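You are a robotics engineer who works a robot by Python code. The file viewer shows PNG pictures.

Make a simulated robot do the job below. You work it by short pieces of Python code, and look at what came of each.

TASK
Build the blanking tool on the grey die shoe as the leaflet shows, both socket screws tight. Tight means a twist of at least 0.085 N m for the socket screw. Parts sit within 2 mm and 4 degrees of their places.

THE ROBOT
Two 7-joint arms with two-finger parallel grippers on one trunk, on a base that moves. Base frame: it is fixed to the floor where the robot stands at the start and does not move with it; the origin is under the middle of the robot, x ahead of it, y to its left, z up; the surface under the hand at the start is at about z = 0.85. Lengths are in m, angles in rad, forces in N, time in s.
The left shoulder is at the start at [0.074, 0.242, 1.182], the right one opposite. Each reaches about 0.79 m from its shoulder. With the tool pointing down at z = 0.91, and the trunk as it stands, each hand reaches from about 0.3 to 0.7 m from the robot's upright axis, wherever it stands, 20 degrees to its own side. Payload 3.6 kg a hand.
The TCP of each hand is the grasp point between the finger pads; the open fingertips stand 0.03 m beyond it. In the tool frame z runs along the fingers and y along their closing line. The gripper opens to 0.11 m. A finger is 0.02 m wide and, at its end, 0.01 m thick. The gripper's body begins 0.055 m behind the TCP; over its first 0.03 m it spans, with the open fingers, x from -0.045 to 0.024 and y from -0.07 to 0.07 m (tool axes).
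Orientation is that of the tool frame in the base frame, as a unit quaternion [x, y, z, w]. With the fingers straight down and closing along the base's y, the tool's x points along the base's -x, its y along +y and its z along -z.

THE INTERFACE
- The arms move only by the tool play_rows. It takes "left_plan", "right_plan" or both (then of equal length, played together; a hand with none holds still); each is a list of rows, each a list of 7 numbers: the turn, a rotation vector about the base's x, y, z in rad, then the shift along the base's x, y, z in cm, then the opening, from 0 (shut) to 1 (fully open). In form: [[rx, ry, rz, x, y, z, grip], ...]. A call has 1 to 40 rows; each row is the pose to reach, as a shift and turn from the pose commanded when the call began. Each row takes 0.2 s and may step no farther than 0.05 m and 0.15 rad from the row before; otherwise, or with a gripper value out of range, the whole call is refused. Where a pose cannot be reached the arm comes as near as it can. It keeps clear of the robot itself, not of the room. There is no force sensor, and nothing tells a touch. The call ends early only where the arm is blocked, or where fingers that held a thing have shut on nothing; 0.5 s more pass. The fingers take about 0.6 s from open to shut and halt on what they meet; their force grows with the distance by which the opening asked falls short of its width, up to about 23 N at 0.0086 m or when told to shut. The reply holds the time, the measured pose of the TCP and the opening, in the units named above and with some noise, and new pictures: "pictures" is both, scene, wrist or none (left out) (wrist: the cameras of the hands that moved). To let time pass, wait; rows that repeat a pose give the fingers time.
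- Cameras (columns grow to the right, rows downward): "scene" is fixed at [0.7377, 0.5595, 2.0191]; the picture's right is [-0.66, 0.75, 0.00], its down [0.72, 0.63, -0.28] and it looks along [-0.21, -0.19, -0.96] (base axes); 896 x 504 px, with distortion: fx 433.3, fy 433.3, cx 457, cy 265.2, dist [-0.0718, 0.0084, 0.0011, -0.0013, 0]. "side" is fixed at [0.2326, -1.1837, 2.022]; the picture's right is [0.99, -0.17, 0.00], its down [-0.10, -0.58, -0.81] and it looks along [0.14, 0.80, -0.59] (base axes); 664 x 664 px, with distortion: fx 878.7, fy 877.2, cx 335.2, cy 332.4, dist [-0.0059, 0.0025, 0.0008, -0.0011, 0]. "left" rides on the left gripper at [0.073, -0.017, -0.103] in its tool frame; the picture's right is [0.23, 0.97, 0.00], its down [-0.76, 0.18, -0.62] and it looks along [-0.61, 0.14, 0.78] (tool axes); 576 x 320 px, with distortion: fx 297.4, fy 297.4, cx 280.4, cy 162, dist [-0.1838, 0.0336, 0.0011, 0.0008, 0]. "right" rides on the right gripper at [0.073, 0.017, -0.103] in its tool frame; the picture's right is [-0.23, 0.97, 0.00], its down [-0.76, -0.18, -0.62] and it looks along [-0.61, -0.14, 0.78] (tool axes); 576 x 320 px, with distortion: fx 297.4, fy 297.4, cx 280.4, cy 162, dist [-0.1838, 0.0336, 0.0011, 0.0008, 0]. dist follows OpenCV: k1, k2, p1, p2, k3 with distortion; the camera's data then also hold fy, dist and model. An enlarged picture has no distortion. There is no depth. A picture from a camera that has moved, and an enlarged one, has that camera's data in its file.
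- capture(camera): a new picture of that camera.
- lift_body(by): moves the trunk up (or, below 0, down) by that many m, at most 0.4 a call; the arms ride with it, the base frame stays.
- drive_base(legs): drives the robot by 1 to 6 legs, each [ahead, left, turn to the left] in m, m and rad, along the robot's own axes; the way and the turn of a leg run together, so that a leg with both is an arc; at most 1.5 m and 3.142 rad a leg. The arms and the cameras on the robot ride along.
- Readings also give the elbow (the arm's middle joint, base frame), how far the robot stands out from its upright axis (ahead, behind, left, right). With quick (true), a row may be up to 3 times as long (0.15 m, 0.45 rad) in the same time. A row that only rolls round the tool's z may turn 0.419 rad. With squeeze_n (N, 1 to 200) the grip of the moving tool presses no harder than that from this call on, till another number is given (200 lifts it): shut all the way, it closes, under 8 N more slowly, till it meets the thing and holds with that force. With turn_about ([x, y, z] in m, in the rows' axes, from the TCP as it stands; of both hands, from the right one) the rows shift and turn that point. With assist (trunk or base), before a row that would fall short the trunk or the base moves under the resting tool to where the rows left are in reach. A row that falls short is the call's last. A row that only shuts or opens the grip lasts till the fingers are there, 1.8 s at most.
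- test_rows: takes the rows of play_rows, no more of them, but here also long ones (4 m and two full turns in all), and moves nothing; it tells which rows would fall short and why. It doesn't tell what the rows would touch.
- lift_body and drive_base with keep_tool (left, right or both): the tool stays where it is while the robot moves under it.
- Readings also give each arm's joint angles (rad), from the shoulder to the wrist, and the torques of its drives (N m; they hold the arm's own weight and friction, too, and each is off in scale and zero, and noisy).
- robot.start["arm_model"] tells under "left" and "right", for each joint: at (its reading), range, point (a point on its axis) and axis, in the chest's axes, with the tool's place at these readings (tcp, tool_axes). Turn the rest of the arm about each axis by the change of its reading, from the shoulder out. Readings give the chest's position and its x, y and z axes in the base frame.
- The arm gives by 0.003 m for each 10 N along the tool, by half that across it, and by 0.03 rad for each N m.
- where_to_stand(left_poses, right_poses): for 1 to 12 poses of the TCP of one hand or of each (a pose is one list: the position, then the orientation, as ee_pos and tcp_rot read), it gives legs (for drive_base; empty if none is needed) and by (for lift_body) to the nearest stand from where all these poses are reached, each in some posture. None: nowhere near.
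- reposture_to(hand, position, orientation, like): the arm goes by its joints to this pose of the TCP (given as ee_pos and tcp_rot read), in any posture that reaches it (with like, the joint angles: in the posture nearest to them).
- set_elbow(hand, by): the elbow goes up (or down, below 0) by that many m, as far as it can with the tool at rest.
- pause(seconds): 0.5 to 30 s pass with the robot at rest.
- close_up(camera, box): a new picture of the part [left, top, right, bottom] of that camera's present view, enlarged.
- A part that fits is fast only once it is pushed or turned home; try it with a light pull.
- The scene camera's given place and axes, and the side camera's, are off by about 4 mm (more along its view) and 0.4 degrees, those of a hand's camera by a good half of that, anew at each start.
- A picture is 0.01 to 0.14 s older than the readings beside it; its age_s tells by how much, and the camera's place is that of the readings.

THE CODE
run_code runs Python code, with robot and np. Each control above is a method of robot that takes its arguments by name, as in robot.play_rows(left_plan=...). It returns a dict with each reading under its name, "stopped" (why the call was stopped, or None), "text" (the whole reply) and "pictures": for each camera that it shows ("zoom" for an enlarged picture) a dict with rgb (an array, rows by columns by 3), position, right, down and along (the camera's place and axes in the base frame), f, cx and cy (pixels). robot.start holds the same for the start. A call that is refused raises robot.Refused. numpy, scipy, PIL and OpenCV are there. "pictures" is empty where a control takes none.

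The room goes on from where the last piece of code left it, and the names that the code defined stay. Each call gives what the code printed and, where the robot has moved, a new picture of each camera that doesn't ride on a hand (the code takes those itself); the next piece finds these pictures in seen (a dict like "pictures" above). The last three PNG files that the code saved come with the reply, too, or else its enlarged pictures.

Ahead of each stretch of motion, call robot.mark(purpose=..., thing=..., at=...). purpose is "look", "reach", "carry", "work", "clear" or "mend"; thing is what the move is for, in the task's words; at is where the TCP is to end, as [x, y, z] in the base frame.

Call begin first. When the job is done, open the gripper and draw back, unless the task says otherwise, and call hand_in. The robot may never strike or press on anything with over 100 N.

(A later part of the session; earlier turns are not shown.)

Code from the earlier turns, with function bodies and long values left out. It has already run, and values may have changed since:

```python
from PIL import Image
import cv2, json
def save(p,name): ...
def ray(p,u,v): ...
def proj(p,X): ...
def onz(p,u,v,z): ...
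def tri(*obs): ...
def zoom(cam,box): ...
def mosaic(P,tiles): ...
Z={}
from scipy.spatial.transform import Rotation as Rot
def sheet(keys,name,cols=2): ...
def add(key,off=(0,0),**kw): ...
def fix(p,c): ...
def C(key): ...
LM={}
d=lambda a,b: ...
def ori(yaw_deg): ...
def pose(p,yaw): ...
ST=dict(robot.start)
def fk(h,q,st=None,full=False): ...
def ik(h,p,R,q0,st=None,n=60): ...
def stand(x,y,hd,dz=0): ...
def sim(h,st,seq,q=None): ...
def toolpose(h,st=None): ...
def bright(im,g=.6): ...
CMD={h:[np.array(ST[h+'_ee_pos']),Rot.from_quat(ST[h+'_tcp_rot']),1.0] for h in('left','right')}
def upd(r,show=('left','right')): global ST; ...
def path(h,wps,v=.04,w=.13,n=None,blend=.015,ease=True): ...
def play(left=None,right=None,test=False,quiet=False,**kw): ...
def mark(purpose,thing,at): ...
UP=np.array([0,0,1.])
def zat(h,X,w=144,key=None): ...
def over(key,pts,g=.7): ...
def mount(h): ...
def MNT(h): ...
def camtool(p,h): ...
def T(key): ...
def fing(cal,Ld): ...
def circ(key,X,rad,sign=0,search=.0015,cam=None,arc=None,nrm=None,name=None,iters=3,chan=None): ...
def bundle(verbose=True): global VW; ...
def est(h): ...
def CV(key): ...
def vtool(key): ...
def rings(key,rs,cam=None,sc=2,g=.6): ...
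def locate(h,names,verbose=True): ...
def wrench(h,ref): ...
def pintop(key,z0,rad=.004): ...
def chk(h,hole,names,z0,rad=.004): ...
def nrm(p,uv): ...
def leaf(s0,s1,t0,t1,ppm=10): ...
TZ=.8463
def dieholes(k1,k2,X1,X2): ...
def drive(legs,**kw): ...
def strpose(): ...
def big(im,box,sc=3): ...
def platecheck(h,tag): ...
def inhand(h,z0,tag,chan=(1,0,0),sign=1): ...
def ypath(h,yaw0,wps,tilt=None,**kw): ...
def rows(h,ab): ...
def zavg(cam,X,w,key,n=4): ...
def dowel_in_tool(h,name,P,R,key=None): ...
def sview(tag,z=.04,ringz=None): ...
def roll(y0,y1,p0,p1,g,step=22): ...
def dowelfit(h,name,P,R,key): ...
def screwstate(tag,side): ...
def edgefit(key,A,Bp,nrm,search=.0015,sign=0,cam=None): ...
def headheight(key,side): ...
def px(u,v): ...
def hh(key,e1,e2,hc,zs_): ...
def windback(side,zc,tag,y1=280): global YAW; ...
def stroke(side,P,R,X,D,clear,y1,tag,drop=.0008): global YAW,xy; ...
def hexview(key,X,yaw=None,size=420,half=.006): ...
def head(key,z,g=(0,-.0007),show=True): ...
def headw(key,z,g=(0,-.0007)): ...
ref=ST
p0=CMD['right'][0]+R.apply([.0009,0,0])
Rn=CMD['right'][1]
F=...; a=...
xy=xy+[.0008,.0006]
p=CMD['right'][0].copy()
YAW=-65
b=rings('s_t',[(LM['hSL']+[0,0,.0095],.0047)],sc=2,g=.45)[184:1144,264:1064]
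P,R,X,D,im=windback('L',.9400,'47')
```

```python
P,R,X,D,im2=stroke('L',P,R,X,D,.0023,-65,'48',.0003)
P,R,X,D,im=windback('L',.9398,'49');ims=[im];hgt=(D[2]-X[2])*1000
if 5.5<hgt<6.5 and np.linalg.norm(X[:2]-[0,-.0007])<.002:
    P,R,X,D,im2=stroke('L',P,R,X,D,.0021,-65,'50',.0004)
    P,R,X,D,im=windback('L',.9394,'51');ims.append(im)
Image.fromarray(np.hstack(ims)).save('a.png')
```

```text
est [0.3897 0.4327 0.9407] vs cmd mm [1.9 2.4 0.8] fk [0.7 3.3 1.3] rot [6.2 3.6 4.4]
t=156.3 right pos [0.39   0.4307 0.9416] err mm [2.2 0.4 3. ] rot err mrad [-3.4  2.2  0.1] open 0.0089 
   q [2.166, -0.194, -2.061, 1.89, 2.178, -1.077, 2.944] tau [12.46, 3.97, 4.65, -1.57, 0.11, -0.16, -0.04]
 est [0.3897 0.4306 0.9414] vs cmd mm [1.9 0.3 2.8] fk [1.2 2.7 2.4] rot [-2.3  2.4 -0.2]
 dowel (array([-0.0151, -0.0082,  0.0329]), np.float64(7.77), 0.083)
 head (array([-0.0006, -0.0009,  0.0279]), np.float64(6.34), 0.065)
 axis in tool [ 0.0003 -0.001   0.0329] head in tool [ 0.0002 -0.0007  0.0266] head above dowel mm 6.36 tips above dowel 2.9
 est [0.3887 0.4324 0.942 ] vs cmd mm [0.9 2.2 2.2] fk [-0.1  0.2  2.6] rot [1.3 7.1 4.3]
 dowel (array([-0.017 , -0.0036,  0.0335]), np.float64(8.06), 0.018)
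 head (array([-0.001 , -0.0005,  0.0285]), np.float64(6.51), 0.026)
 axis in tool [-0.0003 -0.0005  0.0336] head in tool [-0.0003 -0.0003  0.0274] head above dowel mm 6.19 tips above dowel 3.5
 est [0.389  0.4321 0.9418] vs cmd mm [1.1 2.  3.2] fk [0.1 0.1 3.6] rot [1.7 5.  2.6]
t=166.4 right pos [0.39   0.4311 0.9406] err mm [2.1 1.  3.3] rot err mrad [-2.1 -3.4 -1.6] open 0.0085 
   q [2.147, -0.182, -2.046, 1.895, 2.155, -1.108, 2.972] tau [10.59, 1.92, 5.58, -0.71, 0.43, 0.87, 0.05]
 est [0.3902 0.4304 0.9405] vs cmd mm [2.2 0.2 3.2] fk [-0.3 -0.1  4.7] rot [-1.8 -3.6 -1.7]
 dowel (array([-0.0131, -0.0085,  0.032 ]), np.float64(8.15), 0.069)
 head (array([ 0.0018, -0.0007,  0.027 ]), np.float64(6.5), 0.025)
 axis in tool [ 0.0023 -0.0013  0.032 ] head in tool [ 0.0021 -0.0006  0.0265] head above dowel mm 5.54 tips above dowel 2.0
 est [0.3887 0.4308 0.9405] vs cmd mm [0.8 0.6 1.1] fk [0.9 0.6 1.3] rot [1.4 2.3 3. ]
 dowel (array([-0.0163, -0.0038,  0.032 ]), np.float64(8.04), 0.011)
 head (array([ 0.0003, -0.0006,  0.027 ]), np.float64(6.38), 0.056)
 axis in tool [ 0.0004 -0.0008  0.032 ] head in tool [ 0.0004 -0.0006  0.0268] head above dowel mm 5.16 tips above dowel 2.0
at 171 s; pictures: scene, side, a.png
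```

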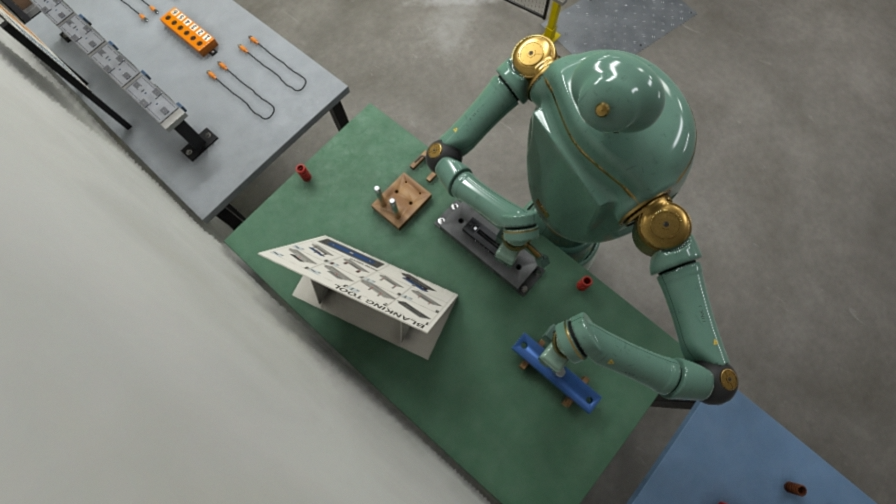

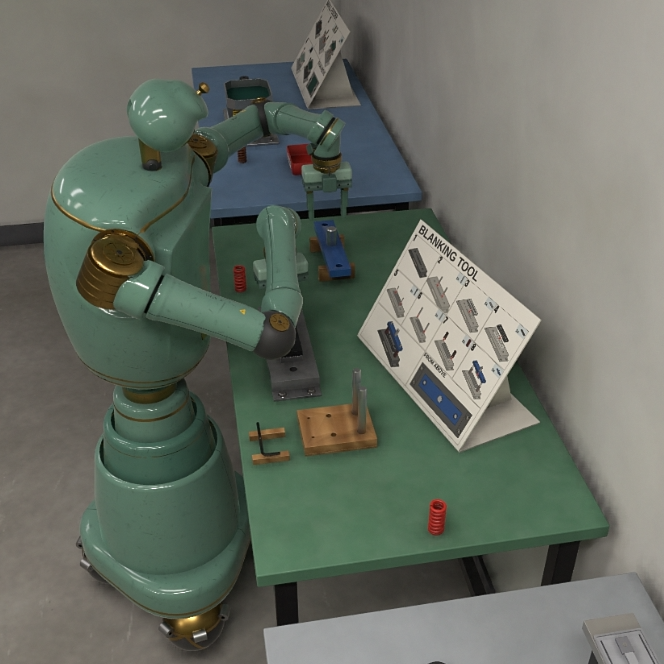

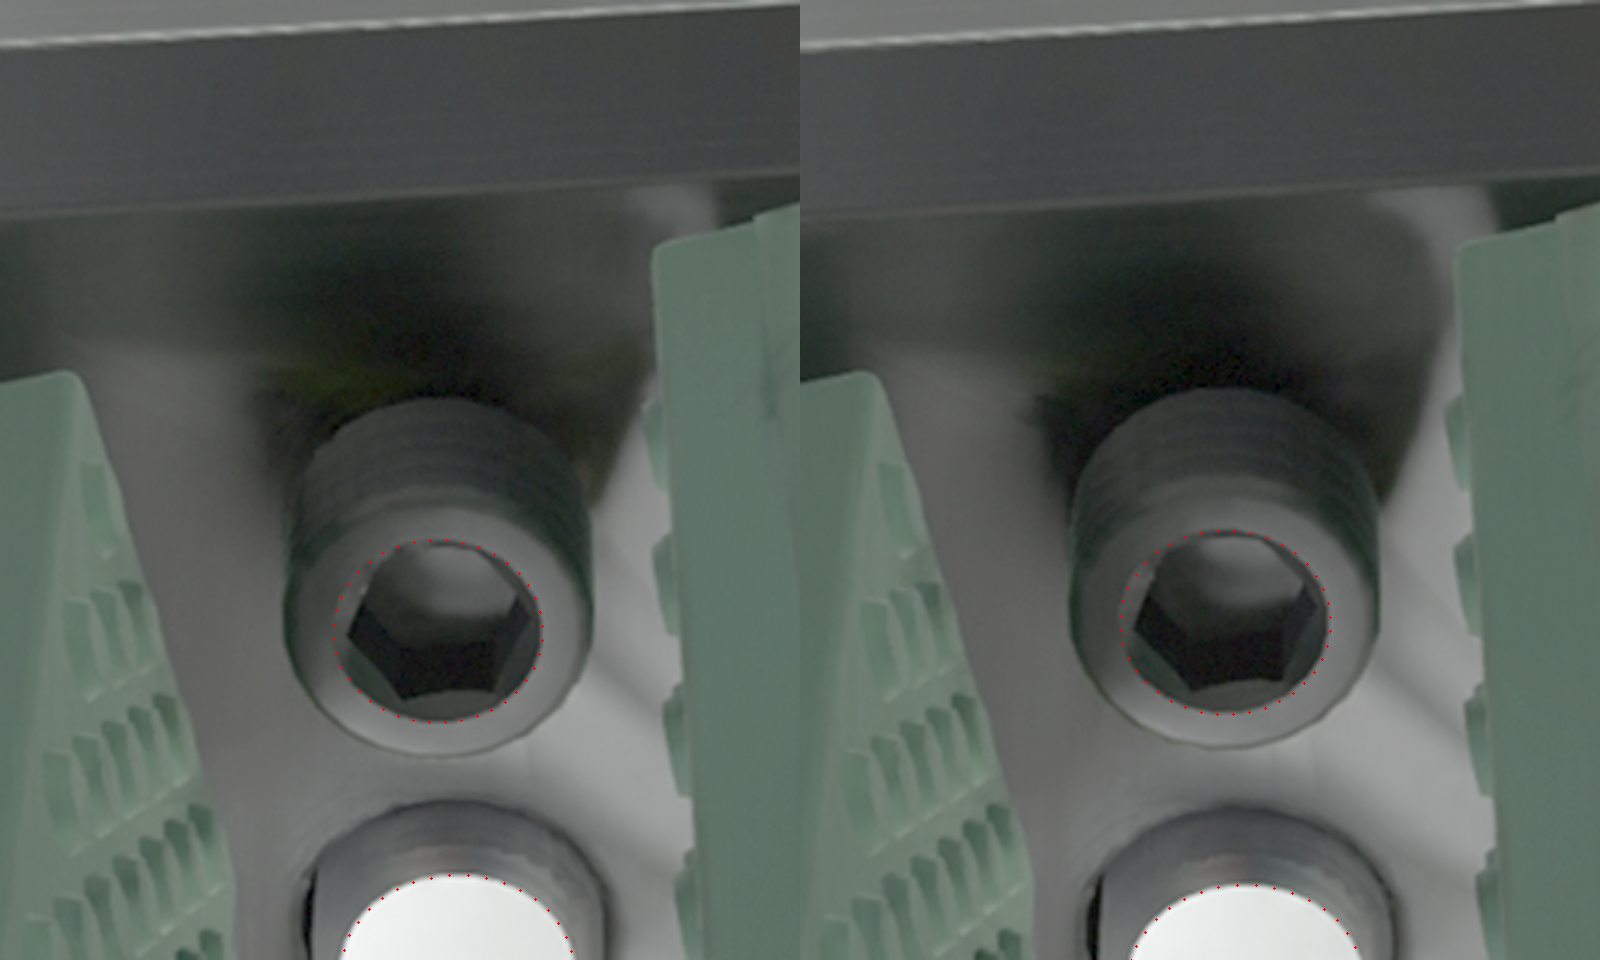

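```python
P,R,X,D,im2=stroke('L',P,R,X,D,.0016,-65,'52',.0005)
P,R,X,D,im=windback('L',.9382,'53',105);h1=hexview('r53_b',X);hgt=(D[2]-X[2])*1000
Image.fromarray(im).save('b.png')
if 3.3<hgt<4.9 and np.linalg.norm(X[:2]-[0,-.0007])<.0025:
    P,R,X,D,im2=stroke('L',P,R,X,D,.0012,-15,'54',.0005)
    Image.fromarray(np.hstack([h1,hexview('r54_b',X)])).save('a.png')
```

```text
est [0.3888 0.4312 0.9406] vs cmd mm [0.8 0.7 1.5] fk [1.2 0.8 1.9] rot [0.4 1.9 2.6]
t=176.9 right pos [0.3914 0.4289 0.9404] err mm [ 3.5 -1.5  2.8] rot err mrad [-8.3 -1.8 -1.6] open 0.0087 
   q [2.155, -0.19, -2.056, 1.887, 2.173, -1.103, 2.96] tau [10.57, 1.31, 7.79, -1.88, 0.4, 1.61, -0.03]
 est [0.3914 0.4287 0.9412] vs cmd mm [ 3.4 -1.8  3.6] fk [ 2.9 -0.9  3. ] rot [-8.3 -1.5 -3.3]
 dowel (array([-0.0097, -0.0063,  0.0328]), np.float64(8.04), 0.109)
 head (array([ 0.0036, -0.0006,  0.0278]), np.float64(6.43), 0.022)
 axis in tool [0.0057 0.0009 0.0327] head in tool [ 0.0059 -0.      0.0235] head above dowel mm 9.39 tips above dowel 2.8
 est [0.3879 0.4322 0.9387] vs cmd mm [-0.   1.7  0.5] fk [0.5 0.9 1.3] rot [0.3 2.9 5.4]
 dowel (array([0.0148, 0.0041, 0.0302]), np.float64(8.04), 0.023)
 head (array([-0.0011, -0.0006,  0.0252]), np.float64(6.42), 0.082)
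 axis in tool [-0.0016 -0.0005  0.0302] head in tool [-0.0015 -0.0007  0.0258] head above dowel mm 4.38 tips above dowel 0.2
 est [0.389  0.4331 0.9394] vs cmd mm [1.4 1.6 0.4] fk [0.5 1.  0.9] rot [0.7 4.3 4.4]
t=182.6 right pos [0.3993 0.4297 0.9415] err mm [11.7 -1.8  3.3] rot err mrad [-11.6 -26.7  -5. ] open 0.0068 
   q [2.009, -0.126, -1.944, 1.88, 2.077, -1.316, 2.218] tau [6.59, -4.7, 7.89, 7.63, 4.62, 2.86, 0.12]
 est [0.399  0.4296 0.9417] vs cmd mm [11.5 -1.9  3.5] fk [10.8 -0.5  3.1] rot [-12.4 -26.5  -5. ]
 dowel (array([ 0.0064, -0.0172,  0.0331]), np.float64(7.99), 0.024)
 head (array([ 0.0119, -0.001 ,  0.0281]), np.float64(6.54), 0.092)
 axis in tool [ 0.0108 -0.0008  0.0329] head in tool [ 0.011  -0.0013  0.03  ] head above dowel mm 3.05 tips above dowel 3.1
at 183 s; pictures: scene, side, b.png, a.png
```

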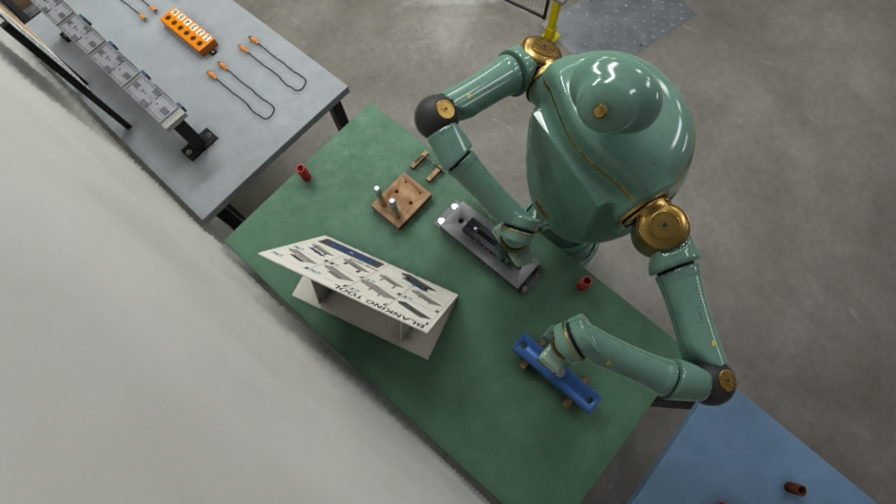

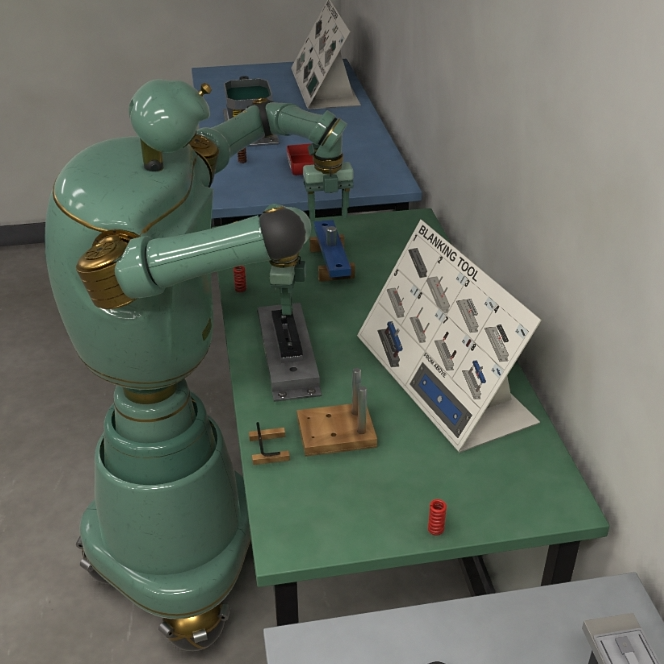

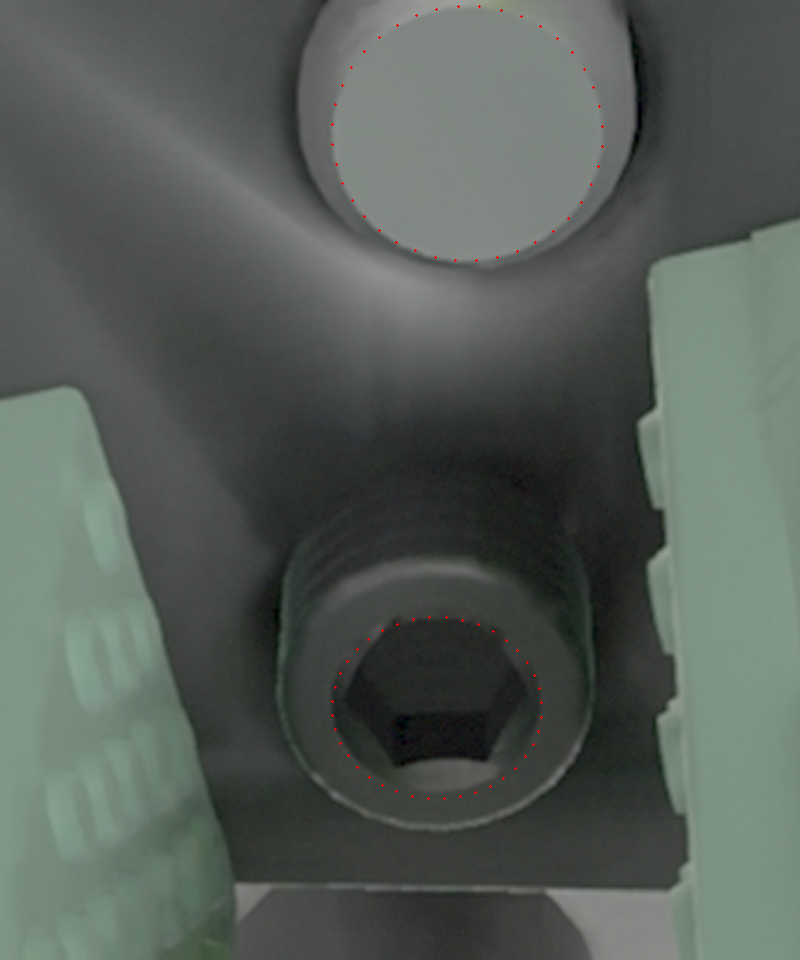

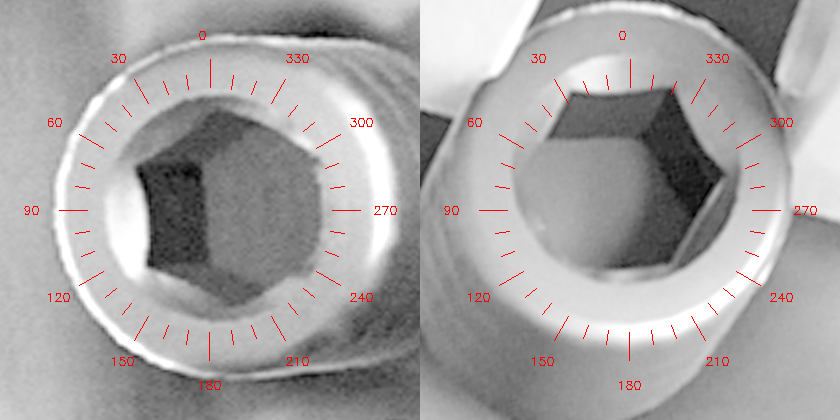

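```python
xyL=xy.copy();mark('clear','second socket screw',[.395,.425,.96])
play(right=[(np.array([.394,.4302,.9415]),ori(YAW),0),(np.array([.396,.4298,.9425]),ori(YAW),.16),(np.array([.396,.4298,.949]),ori(YAW),.16),(np.array([.395,.425,.962]),ori(YAW+5),.16)]);YAW+=5
P,R=est('right');print(ST['robot x, y, heading'],ST['chest position'])
zavg('side',LM['hSL']+[0,0,.005],50,'s_L',6);zavg('side',LM['hSR']+[0,0,.005],50,'s_R',6)
Image.fromarray(np.hstack([rings('s_'+s,[(LM['hS'+s]+[0,0,.006],.0047)],sc=2,g=.45)[364:1000,264:1064] for s in'LR'])).save('a.png')
zavg('side',[.31,.07,.86],75,'s_key2',6);zavg('scene',[.31,.07,.86],75,'c_key2',6)
Image.fromarray(cv2.resize(bright(Z['s_key2']['rgb'],.5),None,fx=2,fy=2,interpolation=cv2.INTER_CUBIC)).save('b.png');Image.fromarray(cv2.resize(bright(Z['c_key2']['rgb'],.5),None,fx=2,fy=2,interpolation=cv2.INTER_CUBIC)).save('c.png')
```

```text
t=183.9 right pos [0.3964 0.4276 0.9647] err mm [1.4 2.6 2.7] rot err mrad [ 1.8 -2.2  0.3] open 0.0179 
   q [2.028, -0.086, -1.892, 1.888, 2.155, -1.361, 2.098] tau [13.01, 2.25, 6.42, -1.55, 0.22, -0.04, -0.02]
 est [0.3965 0.428  0.9646] vs cmd mm [1.5 3.  2.6] fk [0.9 3.2 2.7] rot [ 2.5 -2.5  0.5]
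[0.0724, 0.4642, -0.343] [0.1235, 0.4453, 1.1838]
at 184 s; pictures: scene, side, a.png, b.png, c.png
```

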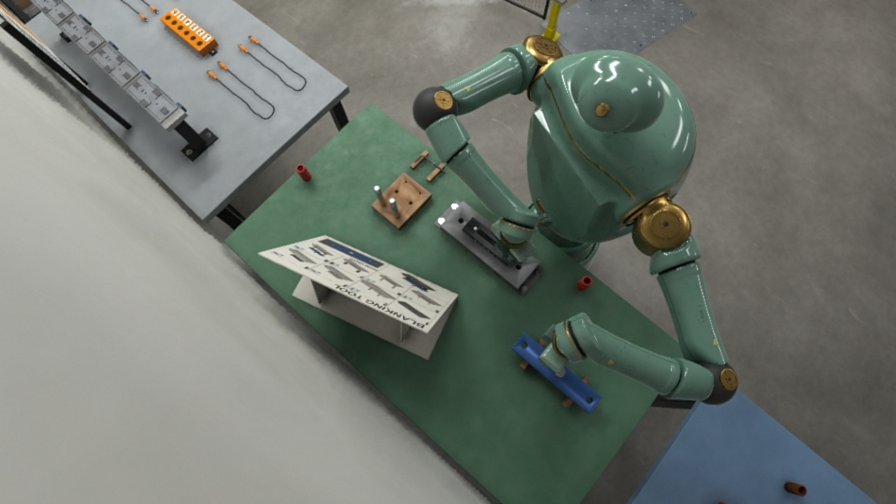

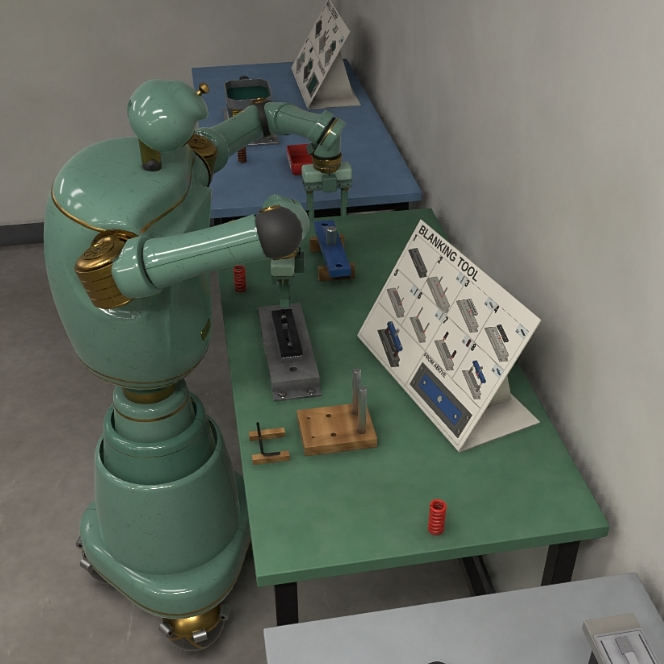

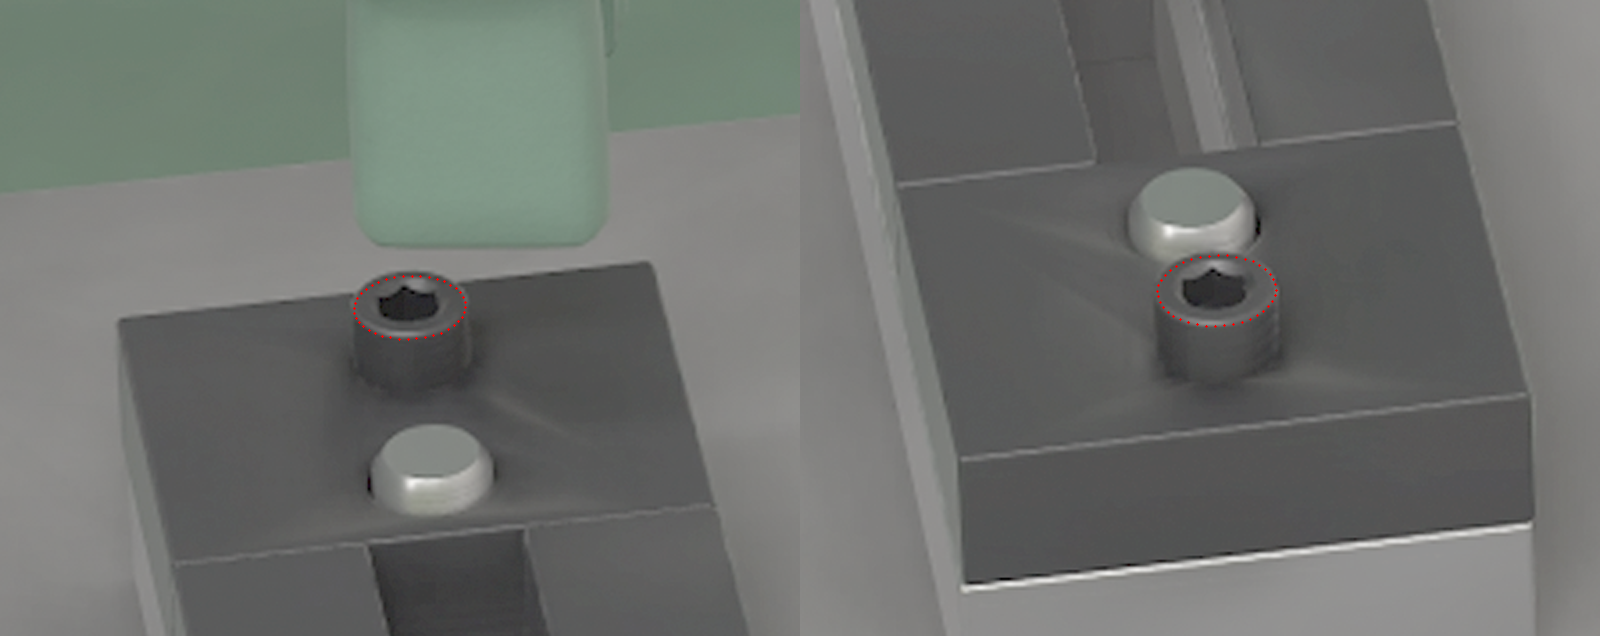

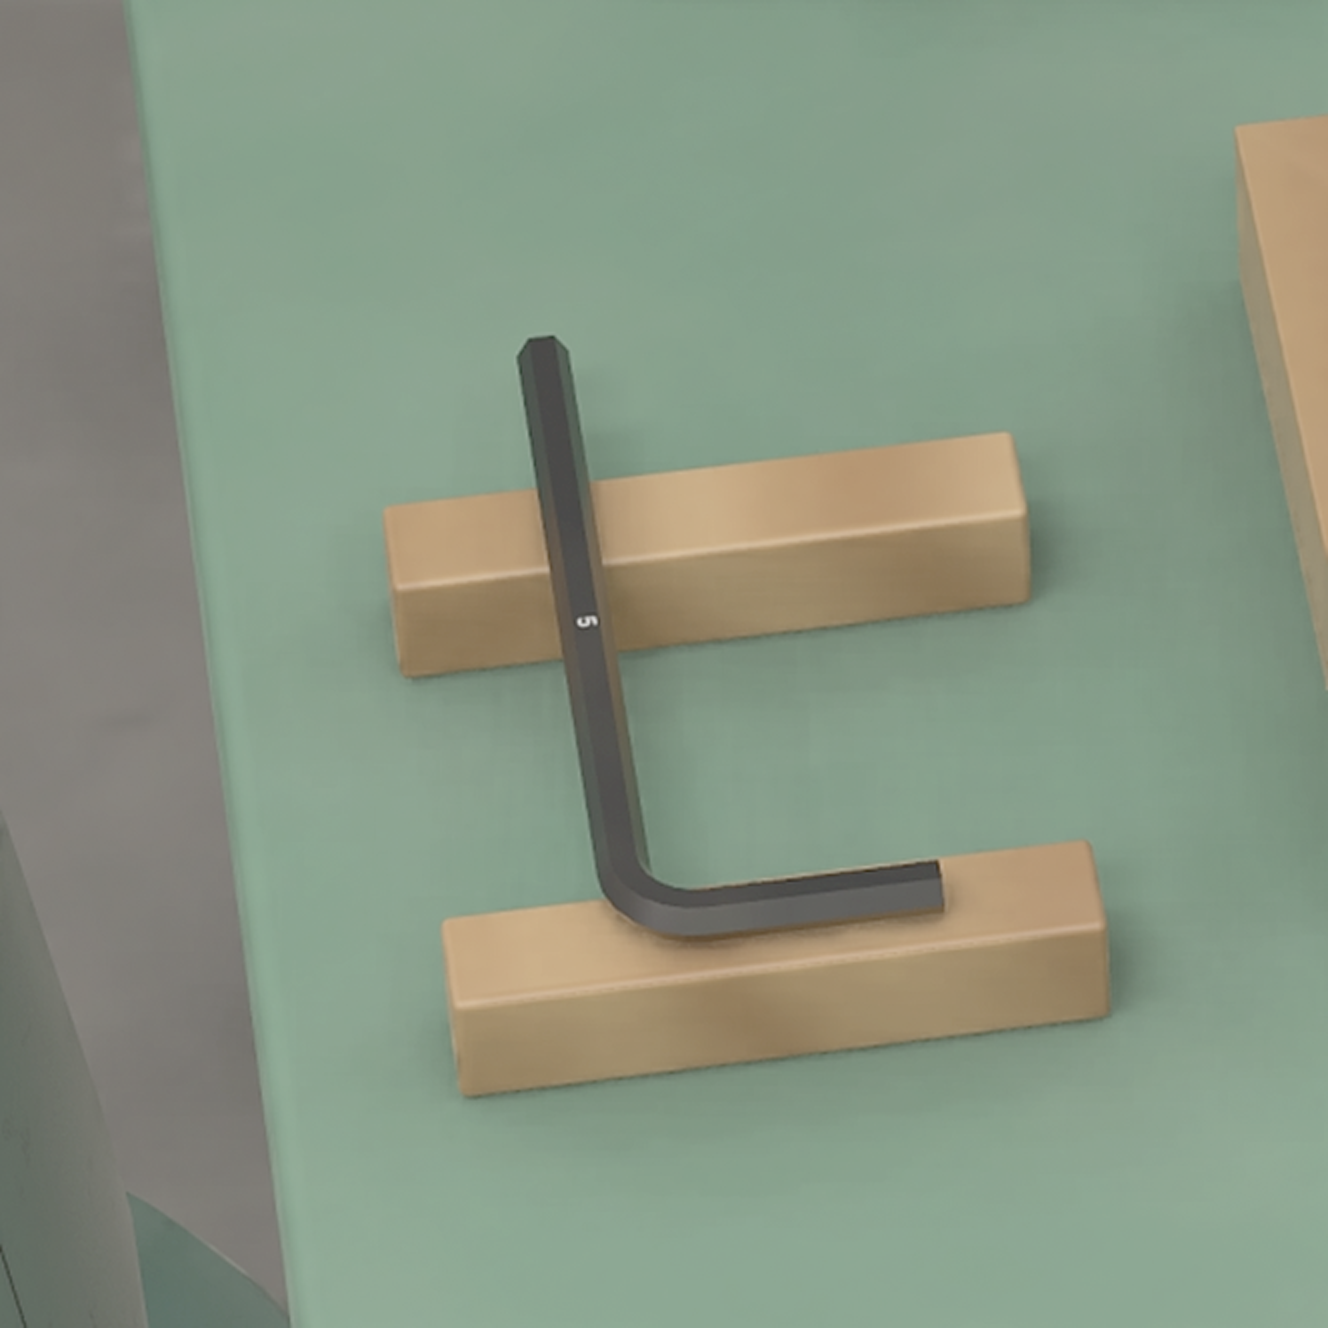

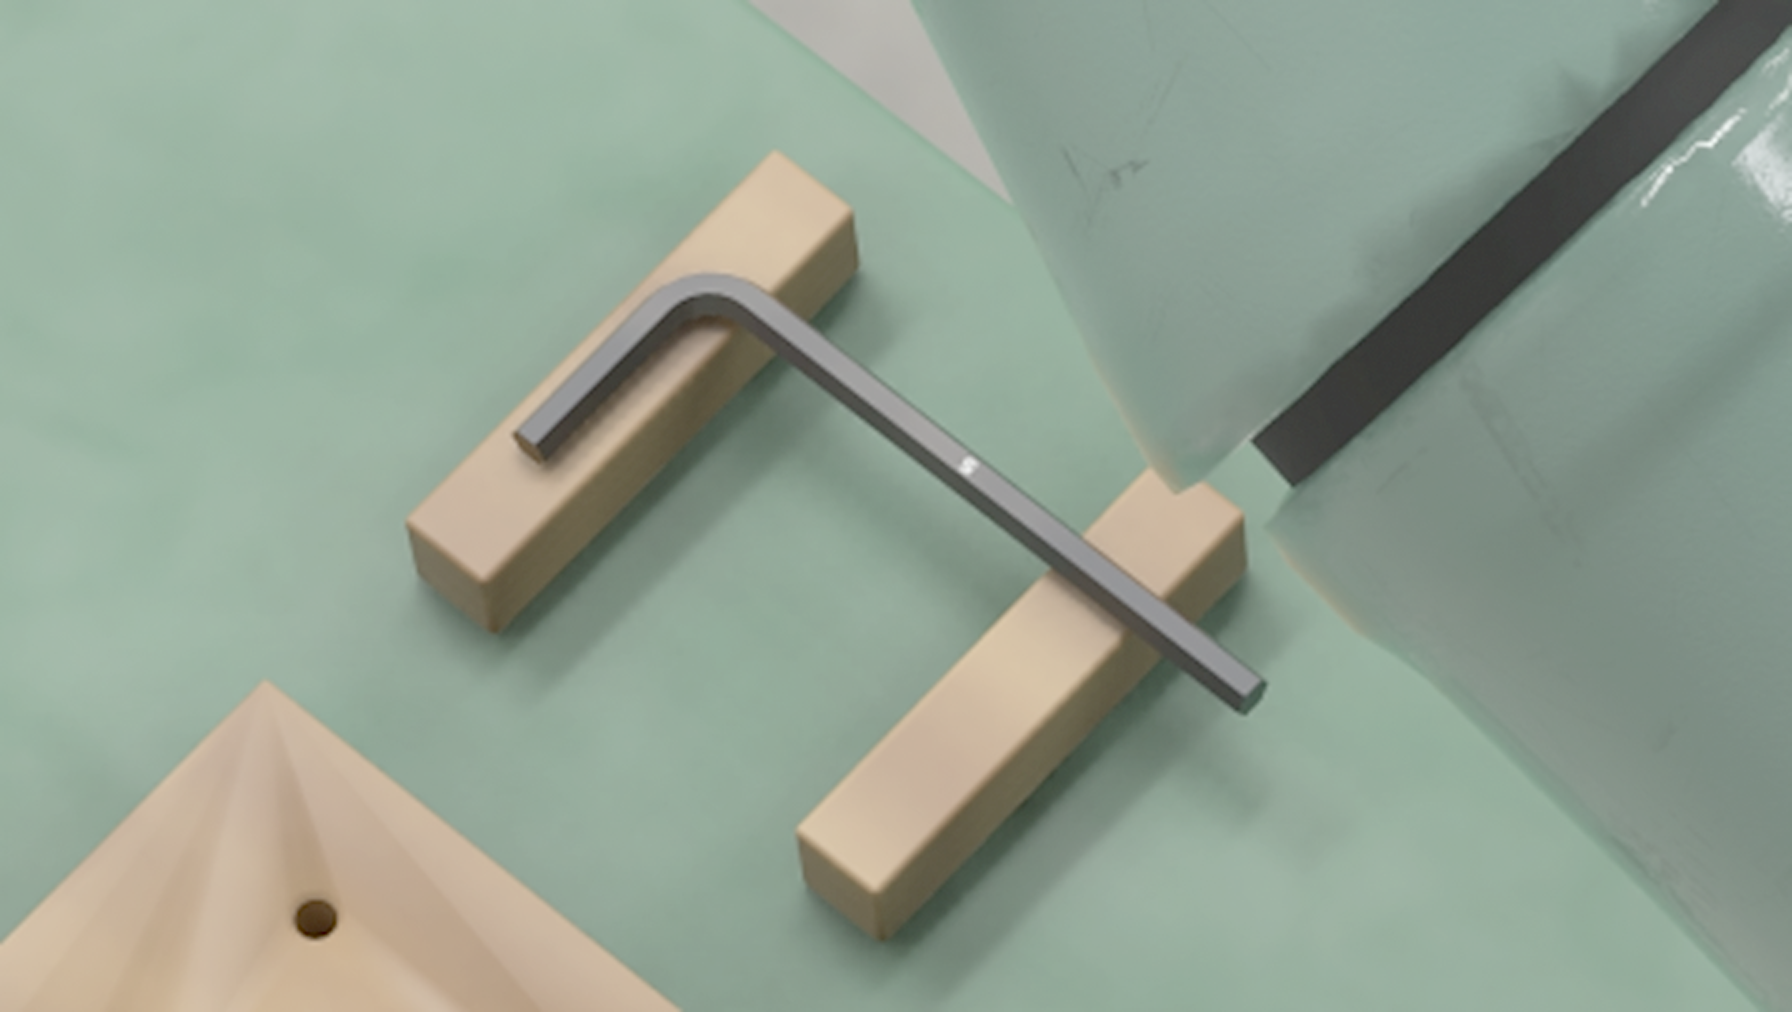

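```python
h2=lambda u,v:((u+.5)/2-.5,(v+.5)/2-.5)
def t2(a,b): return tri((C('s_key2'),*h2(*a)),(C('c_key2'),*h2(*b)))
KB={n:t2(a,b) for n,(a,b) in dict(b1_near_r=((456,1004),(776,150)),b1_near_l=((443,921),(851,209)),b1_far_r=((1104,924),(408,523)),b1_far_l=((1090,842),(485,581)),b2_near_l=((385,509),(1243,514)),b2_far_r=((1025,510),(798,833)),b2_far_l=((1011,433),(875,892)),five=((587,622),(967,466)),tipS=((939,869),(527,437)),tipL=((542,337),(1251,688))).items()}
for n,v in KB.items(): print(n,v)
top=KB['b1_near_r'][0]
for hgt in(.013,.014,.015): print(hgt,(proj(C('s_key2'),top-UP*hgt)+.5)*2-.5)
print('table edge',onz(C('s_key2'),*h2(228,800),TZ))
def level(pitch,yaw=0):
    return Rot.from_euler('z',yaw,degrees=True)*Rot.from_euler('y',-(90-pitch),degrees=True)*ori(90)
print(level(10).as_matrix())
K=np.array([.3013,.052,.8628])
for pitch in(10,):
    Rk=level(pitch);g=K-Rk.apply([0,0,.022]);pre=g-Rk.apply([0,0,.05])+[0,0,.01]
    ab=[(np.array([.37,.25,1.0]),ori(60),.15),(np.array([.30,.09,.98]),level(55),.15),(pre+[0,0,.03],level(20),.15),(pre,Rk,.15),(g,Rk,.15)]
    play(right=ab,test=True)
    q=np.array(ST['right_joint angles'])
    for p_,r_,_ in path('right',ab,w=.1): q,e=ik('right',p_,r_.as_matrix(),q)
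    print(q,e,fk('right',q,full=True)[3])
```

```text
b1_near_r (array([0.2818, 0.0221, 0.8606]), array([0.08, 0.08]))
b1_near_l (array([0.2816, 0.035 , 0.8605]), array([0.16, 0.16]))
b1_far_r (array([0.3511, 0.0227, 0.8603]), array([0.09, 0.09]))
b1_far_l (array([0.351 , 0.0355, 0.8603]), array([0.16, 0.16]))
b2_near_l (array([0.2814, 0.1012, 0.8603]), array([0.07, 0.07]))
b2_far_r (array([0.3509, 0.0888, 0.8604]), array([0.09, 0.09]))
b2_far_l (array([0.3508, 0.1015, 0.8605]), array([0.04, 0.04]))
five (array([0.3012, 0.0729, 0.8661]), array([0.15, 0.15]))
tipS (array([0.3343, 0.0283, 0.8658]), array([0.12, 0.12]))
tipL (array([0.3009, 0.1202, 0.8659]), array([0.11, 0.11]))
0.013 [ 463.7219 1092.6276]
0.014 [ 464.2563 1099.3967]
0.015 [ 464.7903 1106.161 ]
table edge [0.2607 0.0729 0.8463]
[[-0.     -0.1736  0.9848]
 [-1.      0.      0.    ]
 [-0.     -0.9848 -0.1736]]
5 rows: right hand would fall short: row 2, 3, 4, 5 (row 2: joint 4 at its end (1 is at the shoulder); short by 0.112 m and 0.524 rad; another posture of the arm reaches the last pose; with assist the robot looks for a place from which the rows are in reach)
[-0.1787 -0.4013  0.9158  2.1998  1.869  -1.5992 -2.5028] 7.592967442824361e-07 [[0.0833 0.275  1.1811]
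 [0.0604 0.2109 1.1812]
 [0.0465 0.2547 1.0996]
 [0.0198 0.3321 0.8951]
 [0.0431 0.2401 0.8769]
 [0.0926 0.052  0.8997]
 [0.1468 0.052  0.8901]]
at 184 s; pictures: scene, side
```

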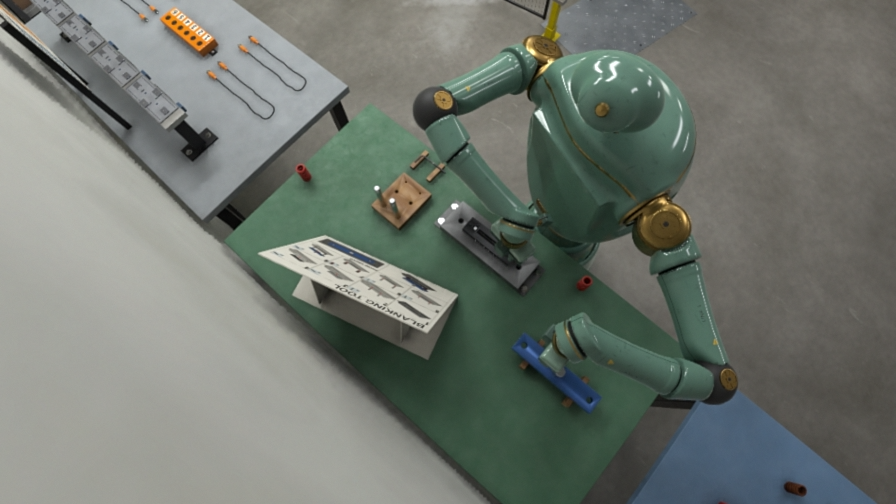

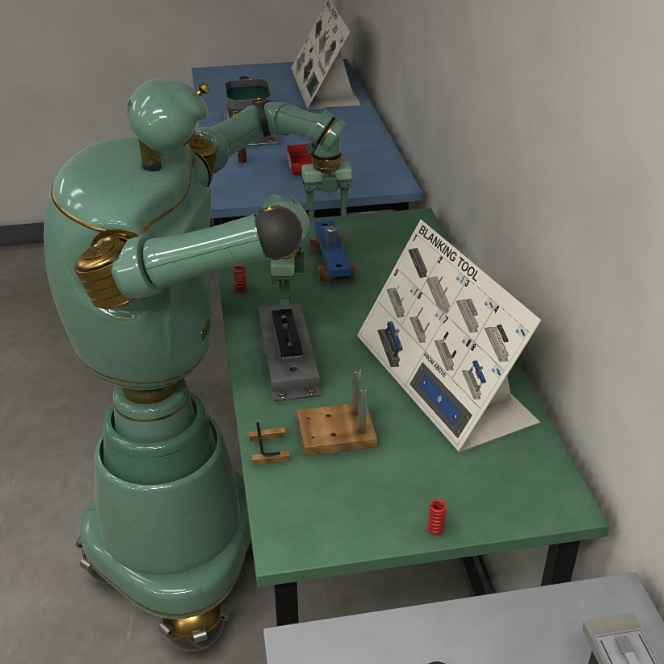

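```python
def wr(W,R,g=.15): return (np.array(W)+R.apply([0,0,.19]),R,g)
K=np.array([.3012,.053,.8632]);Rk=level(10,.35);g=K-Rk.apply([0,0,.022]);pre=g-np.array([.04,0,-.008])
cands={'a':[wr([.39,.16,1.19],ori(45)),wr([.27,-.03,1.15],level(60)),wr([.09,.0,1.0],level(22)),(pre,Rk,.15),(g,Rk,.15)],
'b':[wr([.38,.16,1.18],ori(40)),wr([.28,.03,1.10],level(62)),wr([.10,.03,.98],level(25)),(pre,Rk,.15),(g,Rk,.15)]}
for n,ab in cands.items():
    pr=path('right',ab,w=.135,v=.04);print(n,[np.round(a[0],3) for a in ab]);play(right=pr,test=True)
    q=np.array(ST['right_joint angles'])
    for i,(p_,r_,_) in enumerate(pr):
        q,e=ik('right',p_,r_.as_matrix(),q)
        if i%4==0 or i==len(pr)-1: print(i,np.round(q,2),round(e,4),fk('right',q,full=True)[3][3])
```

```text
a [array([0.39, 0.16, 1.  ]), array([ 0.365, -0.03 ,  0.985]), array([0.266, 0.   , 0.929]), array([0.24 , 0.053, 0.875]), array([0.28 , 0.053, 0.867])]
25 rows: every row is in reach
0 [ 2.02 -0.03 -1.9   1.93  2.14 -1.37  2.04] 0.0 [0.3555 0.1455 1.2639]
4 [ 1.99  0.44 -1.87  2.15  2.13 -1.54  1.39] 0.0 [0.293  0.0126 1.2502]
8 [ 1.94  0.9  -1.8   2.21  2.1  -1.72  0.6 ] 0.0 [ 0.184  -0.0743  1.221 ]
12 [ 1.77  1.34 -1.68  2.3   1.71 -1.49 -0.21] 0.0001 [ 0.0536 -0.1025  1.1831]
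16 [ 1.63  1.73 -1.77  2.36  1.27 -0.8  -0.87] 0.0001 [-0.0654 -0.0761  1.1775]
20 [ 1.98  2.18 -2.51  2.38  0.13 -0.08 -0.73] 0.0 [-0.1731  0.0124  1.1153]
24 [ 1.35  1.41 -2.55  2.2   1.29  1.33 -2.65] 0.0 [ 0.007  -0.0945  1.1349]
b [array([0.38, 0.16, 0.99]), array([0.369, 0.03 , 0.932]), array([0.272, 0.03 , 0.9  ]), array([0.24 , 0.053, 0.875]), array([0.28 , 0.053, 0.867])]
25 rows: every row is in reach
0 [ 2.02 -0.03 -1.9   1.93  2.14 -1.37  2.04] 0.0 [0.3553 0.1446 1.2639]
4 [ 1.99  0.48 -1.89  2.18  2.11 -1.52  1.39] 0.0 [0.2856 0.0037 1.2487]
8 [ 1.92  0.92 -1.84  2.26  2.   -1.66  0.65] 0.0 [ 0.1793 -0.0772  1.2144]
12 [ 1.72  1.25 -1.78  2.35  1.53 -1.43 -0.04] 0.0 [ 0.0837 -0.1016  1.1747]
16 [ 1.51  1.59 -1.85  2.43  0.85 -0.84 -0.45] 0.0001 [-0.026  -0.0901  1.1686]
20 [ 1.72  1.87 -2.57  2.39 -1.04 -0.51  0.69] 0.0 [-0.1135 -0.0487  1.1564]
24 [ 1.34  1.41 -2.54  2.2  -1.11 -1.33  1.24] 0.0 [ 0.0066 -0.0944  1.1347]
at 184 s; pictures: scene, side
```

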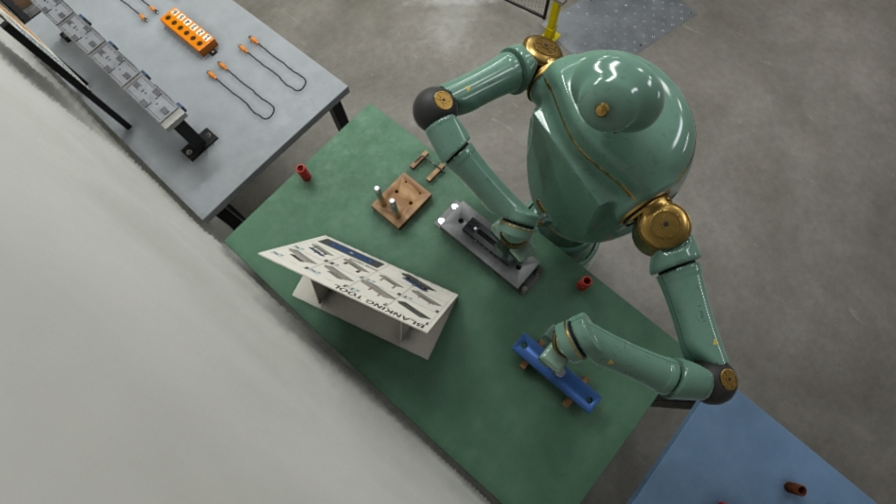

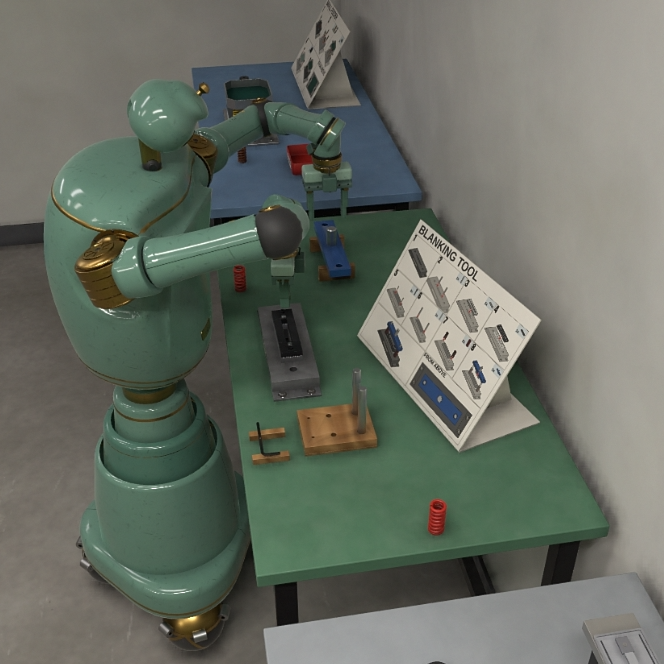

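```python
pre=np.array([.232,.053,.880])
ab=cands['a'][:2]+[wr([.085,.005,1.005],level(22)),(pre,Rk,.13)]
pr=path('right',ab,w=.125,v=.035)
r=play(right=pr,test=True)
if 'every row' in r['text']:
    mark('reach','hex key',pre);r=play(right=pr);P,R=est('right');print(ST['right_elbow'])
    Z['r55_f']=robot.capture(camera='right')['pictures']['right'];zavg('right',K-[.015,0,.003],200,'r55_a',2)
    sheet([over('r55_f',[K]),over('r55_a',[K]+[v[0] for v in KB.values()])],'a.png')
    zavg('side',[.28,.05,.87],110,'s_t',1);zavg('scene',[.28,.05,.87],110,'c_t',1);sheet(['s_t','c_t'],'b.png')
```

```text
26 rows: every row is in reach
t=192.5 right pos [0.2322 0.0543 0.881 ] err mm [0.2 1.3 1. ] rot err mrad [-3.1 -0.3  4.2] open 0.0146 
   q [1.065, 1.574, -2.339, 2.25, -1.293, -1.295, 1.267] tau [2.81, 7.21, 1.94, 3.41, -0.38, -0.71, -0.03]
 est [0.2338 0.054  0.8812] vs cmd mm [1.8 1.  1.2] fk [0.5 1.3 1.2] rot [-2.1 -1.1  4.4]
[-0.0429, -0.0833, 1.1552]
a.png cell 576 320
b.png cell 896 664
at 193 s; pictures: scene, side, a.png, b.png
```

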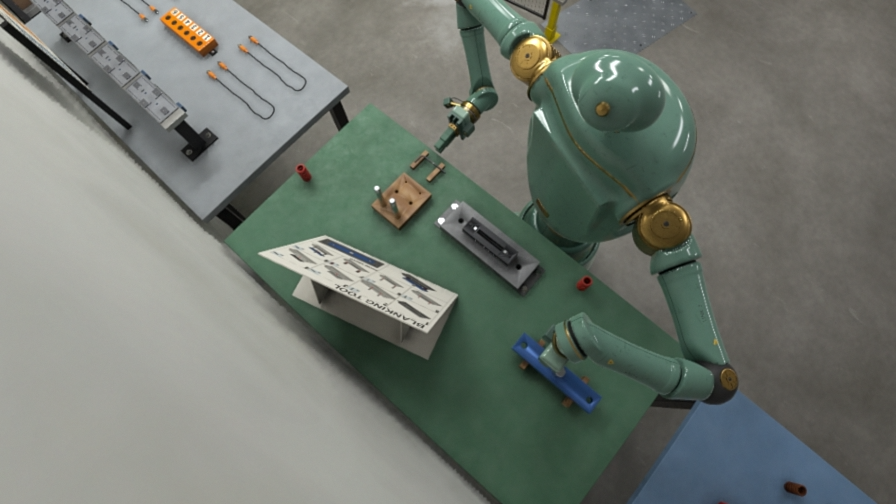

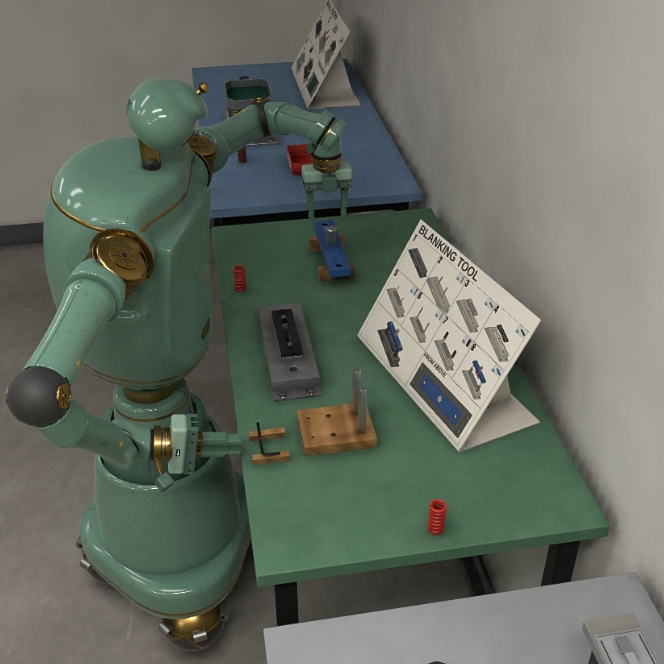

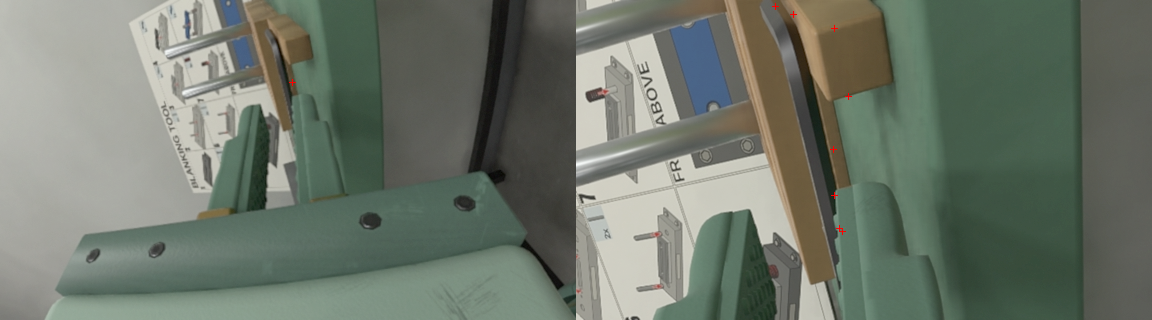

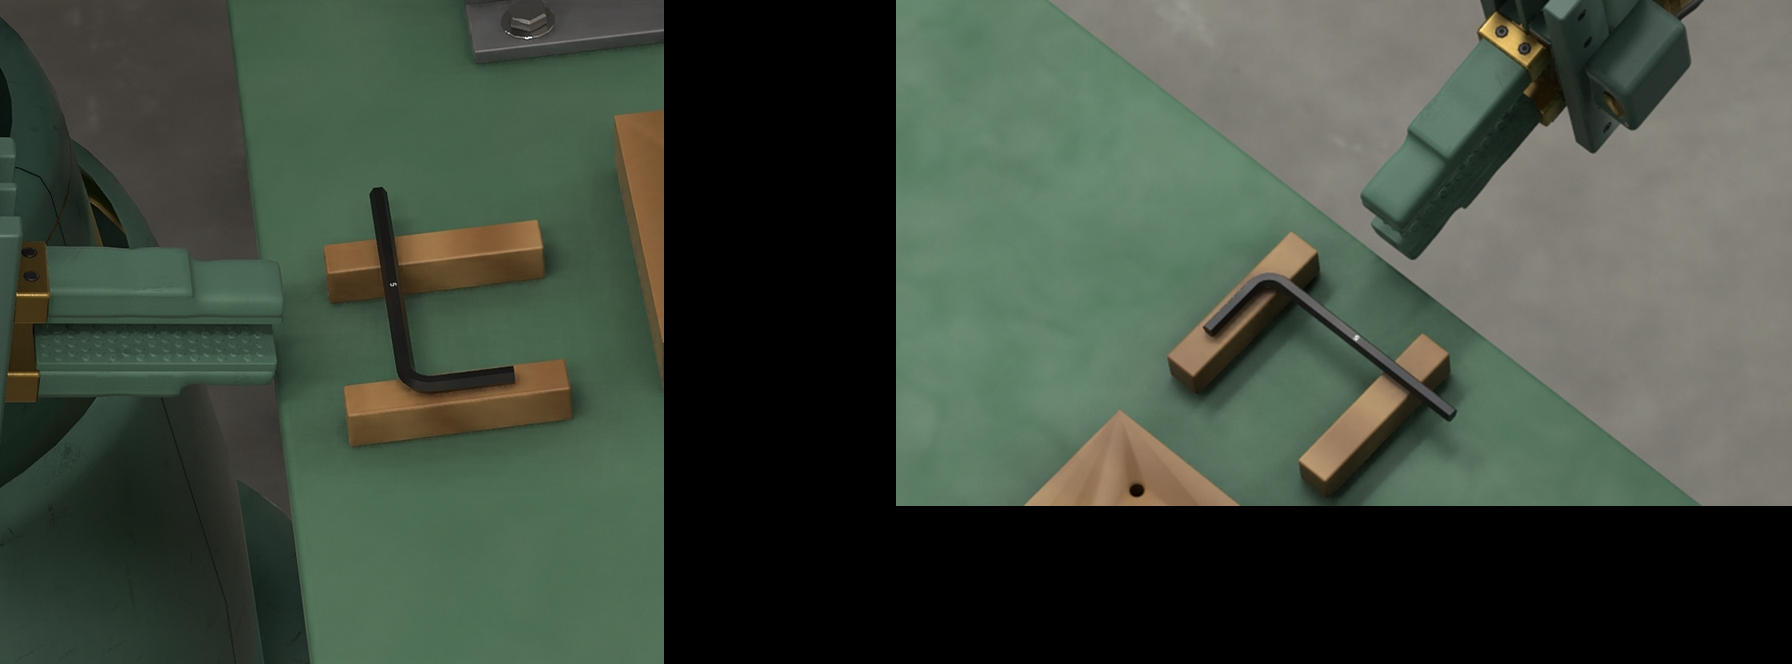

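```python
zavg('right',KB['b1_near_l'][0],110,'r55_b',3)
Image.fromarray(cv2.resize(over('r55_b',[KB['b1_near_l'][0],KB['b1_near_r'][0],np.r_[KB['b1_near_l'][0][:2],TZ],np.r_[KB['b1_near_r'][0][:2],TZ]]),None,fx=3,fy=3,interpolation=cv2.INTER_CUBIC)).save('a.png')
w_=ST['right_opening']/2
Image.fromarray(np.hstack([big(over('s_t',[P+R.apply([.01,s*w_,.03]) for s in(-1,1)]),(180,220,380,420)),big(over('c_t',[P+R.apply([x,s*w_,.03]) for s in(-1,1) for x in(-.01,.01)]),(420,120,620,320))])).save('b.png')
```

```text
at 193 s; pictures: a.png, b.png
```

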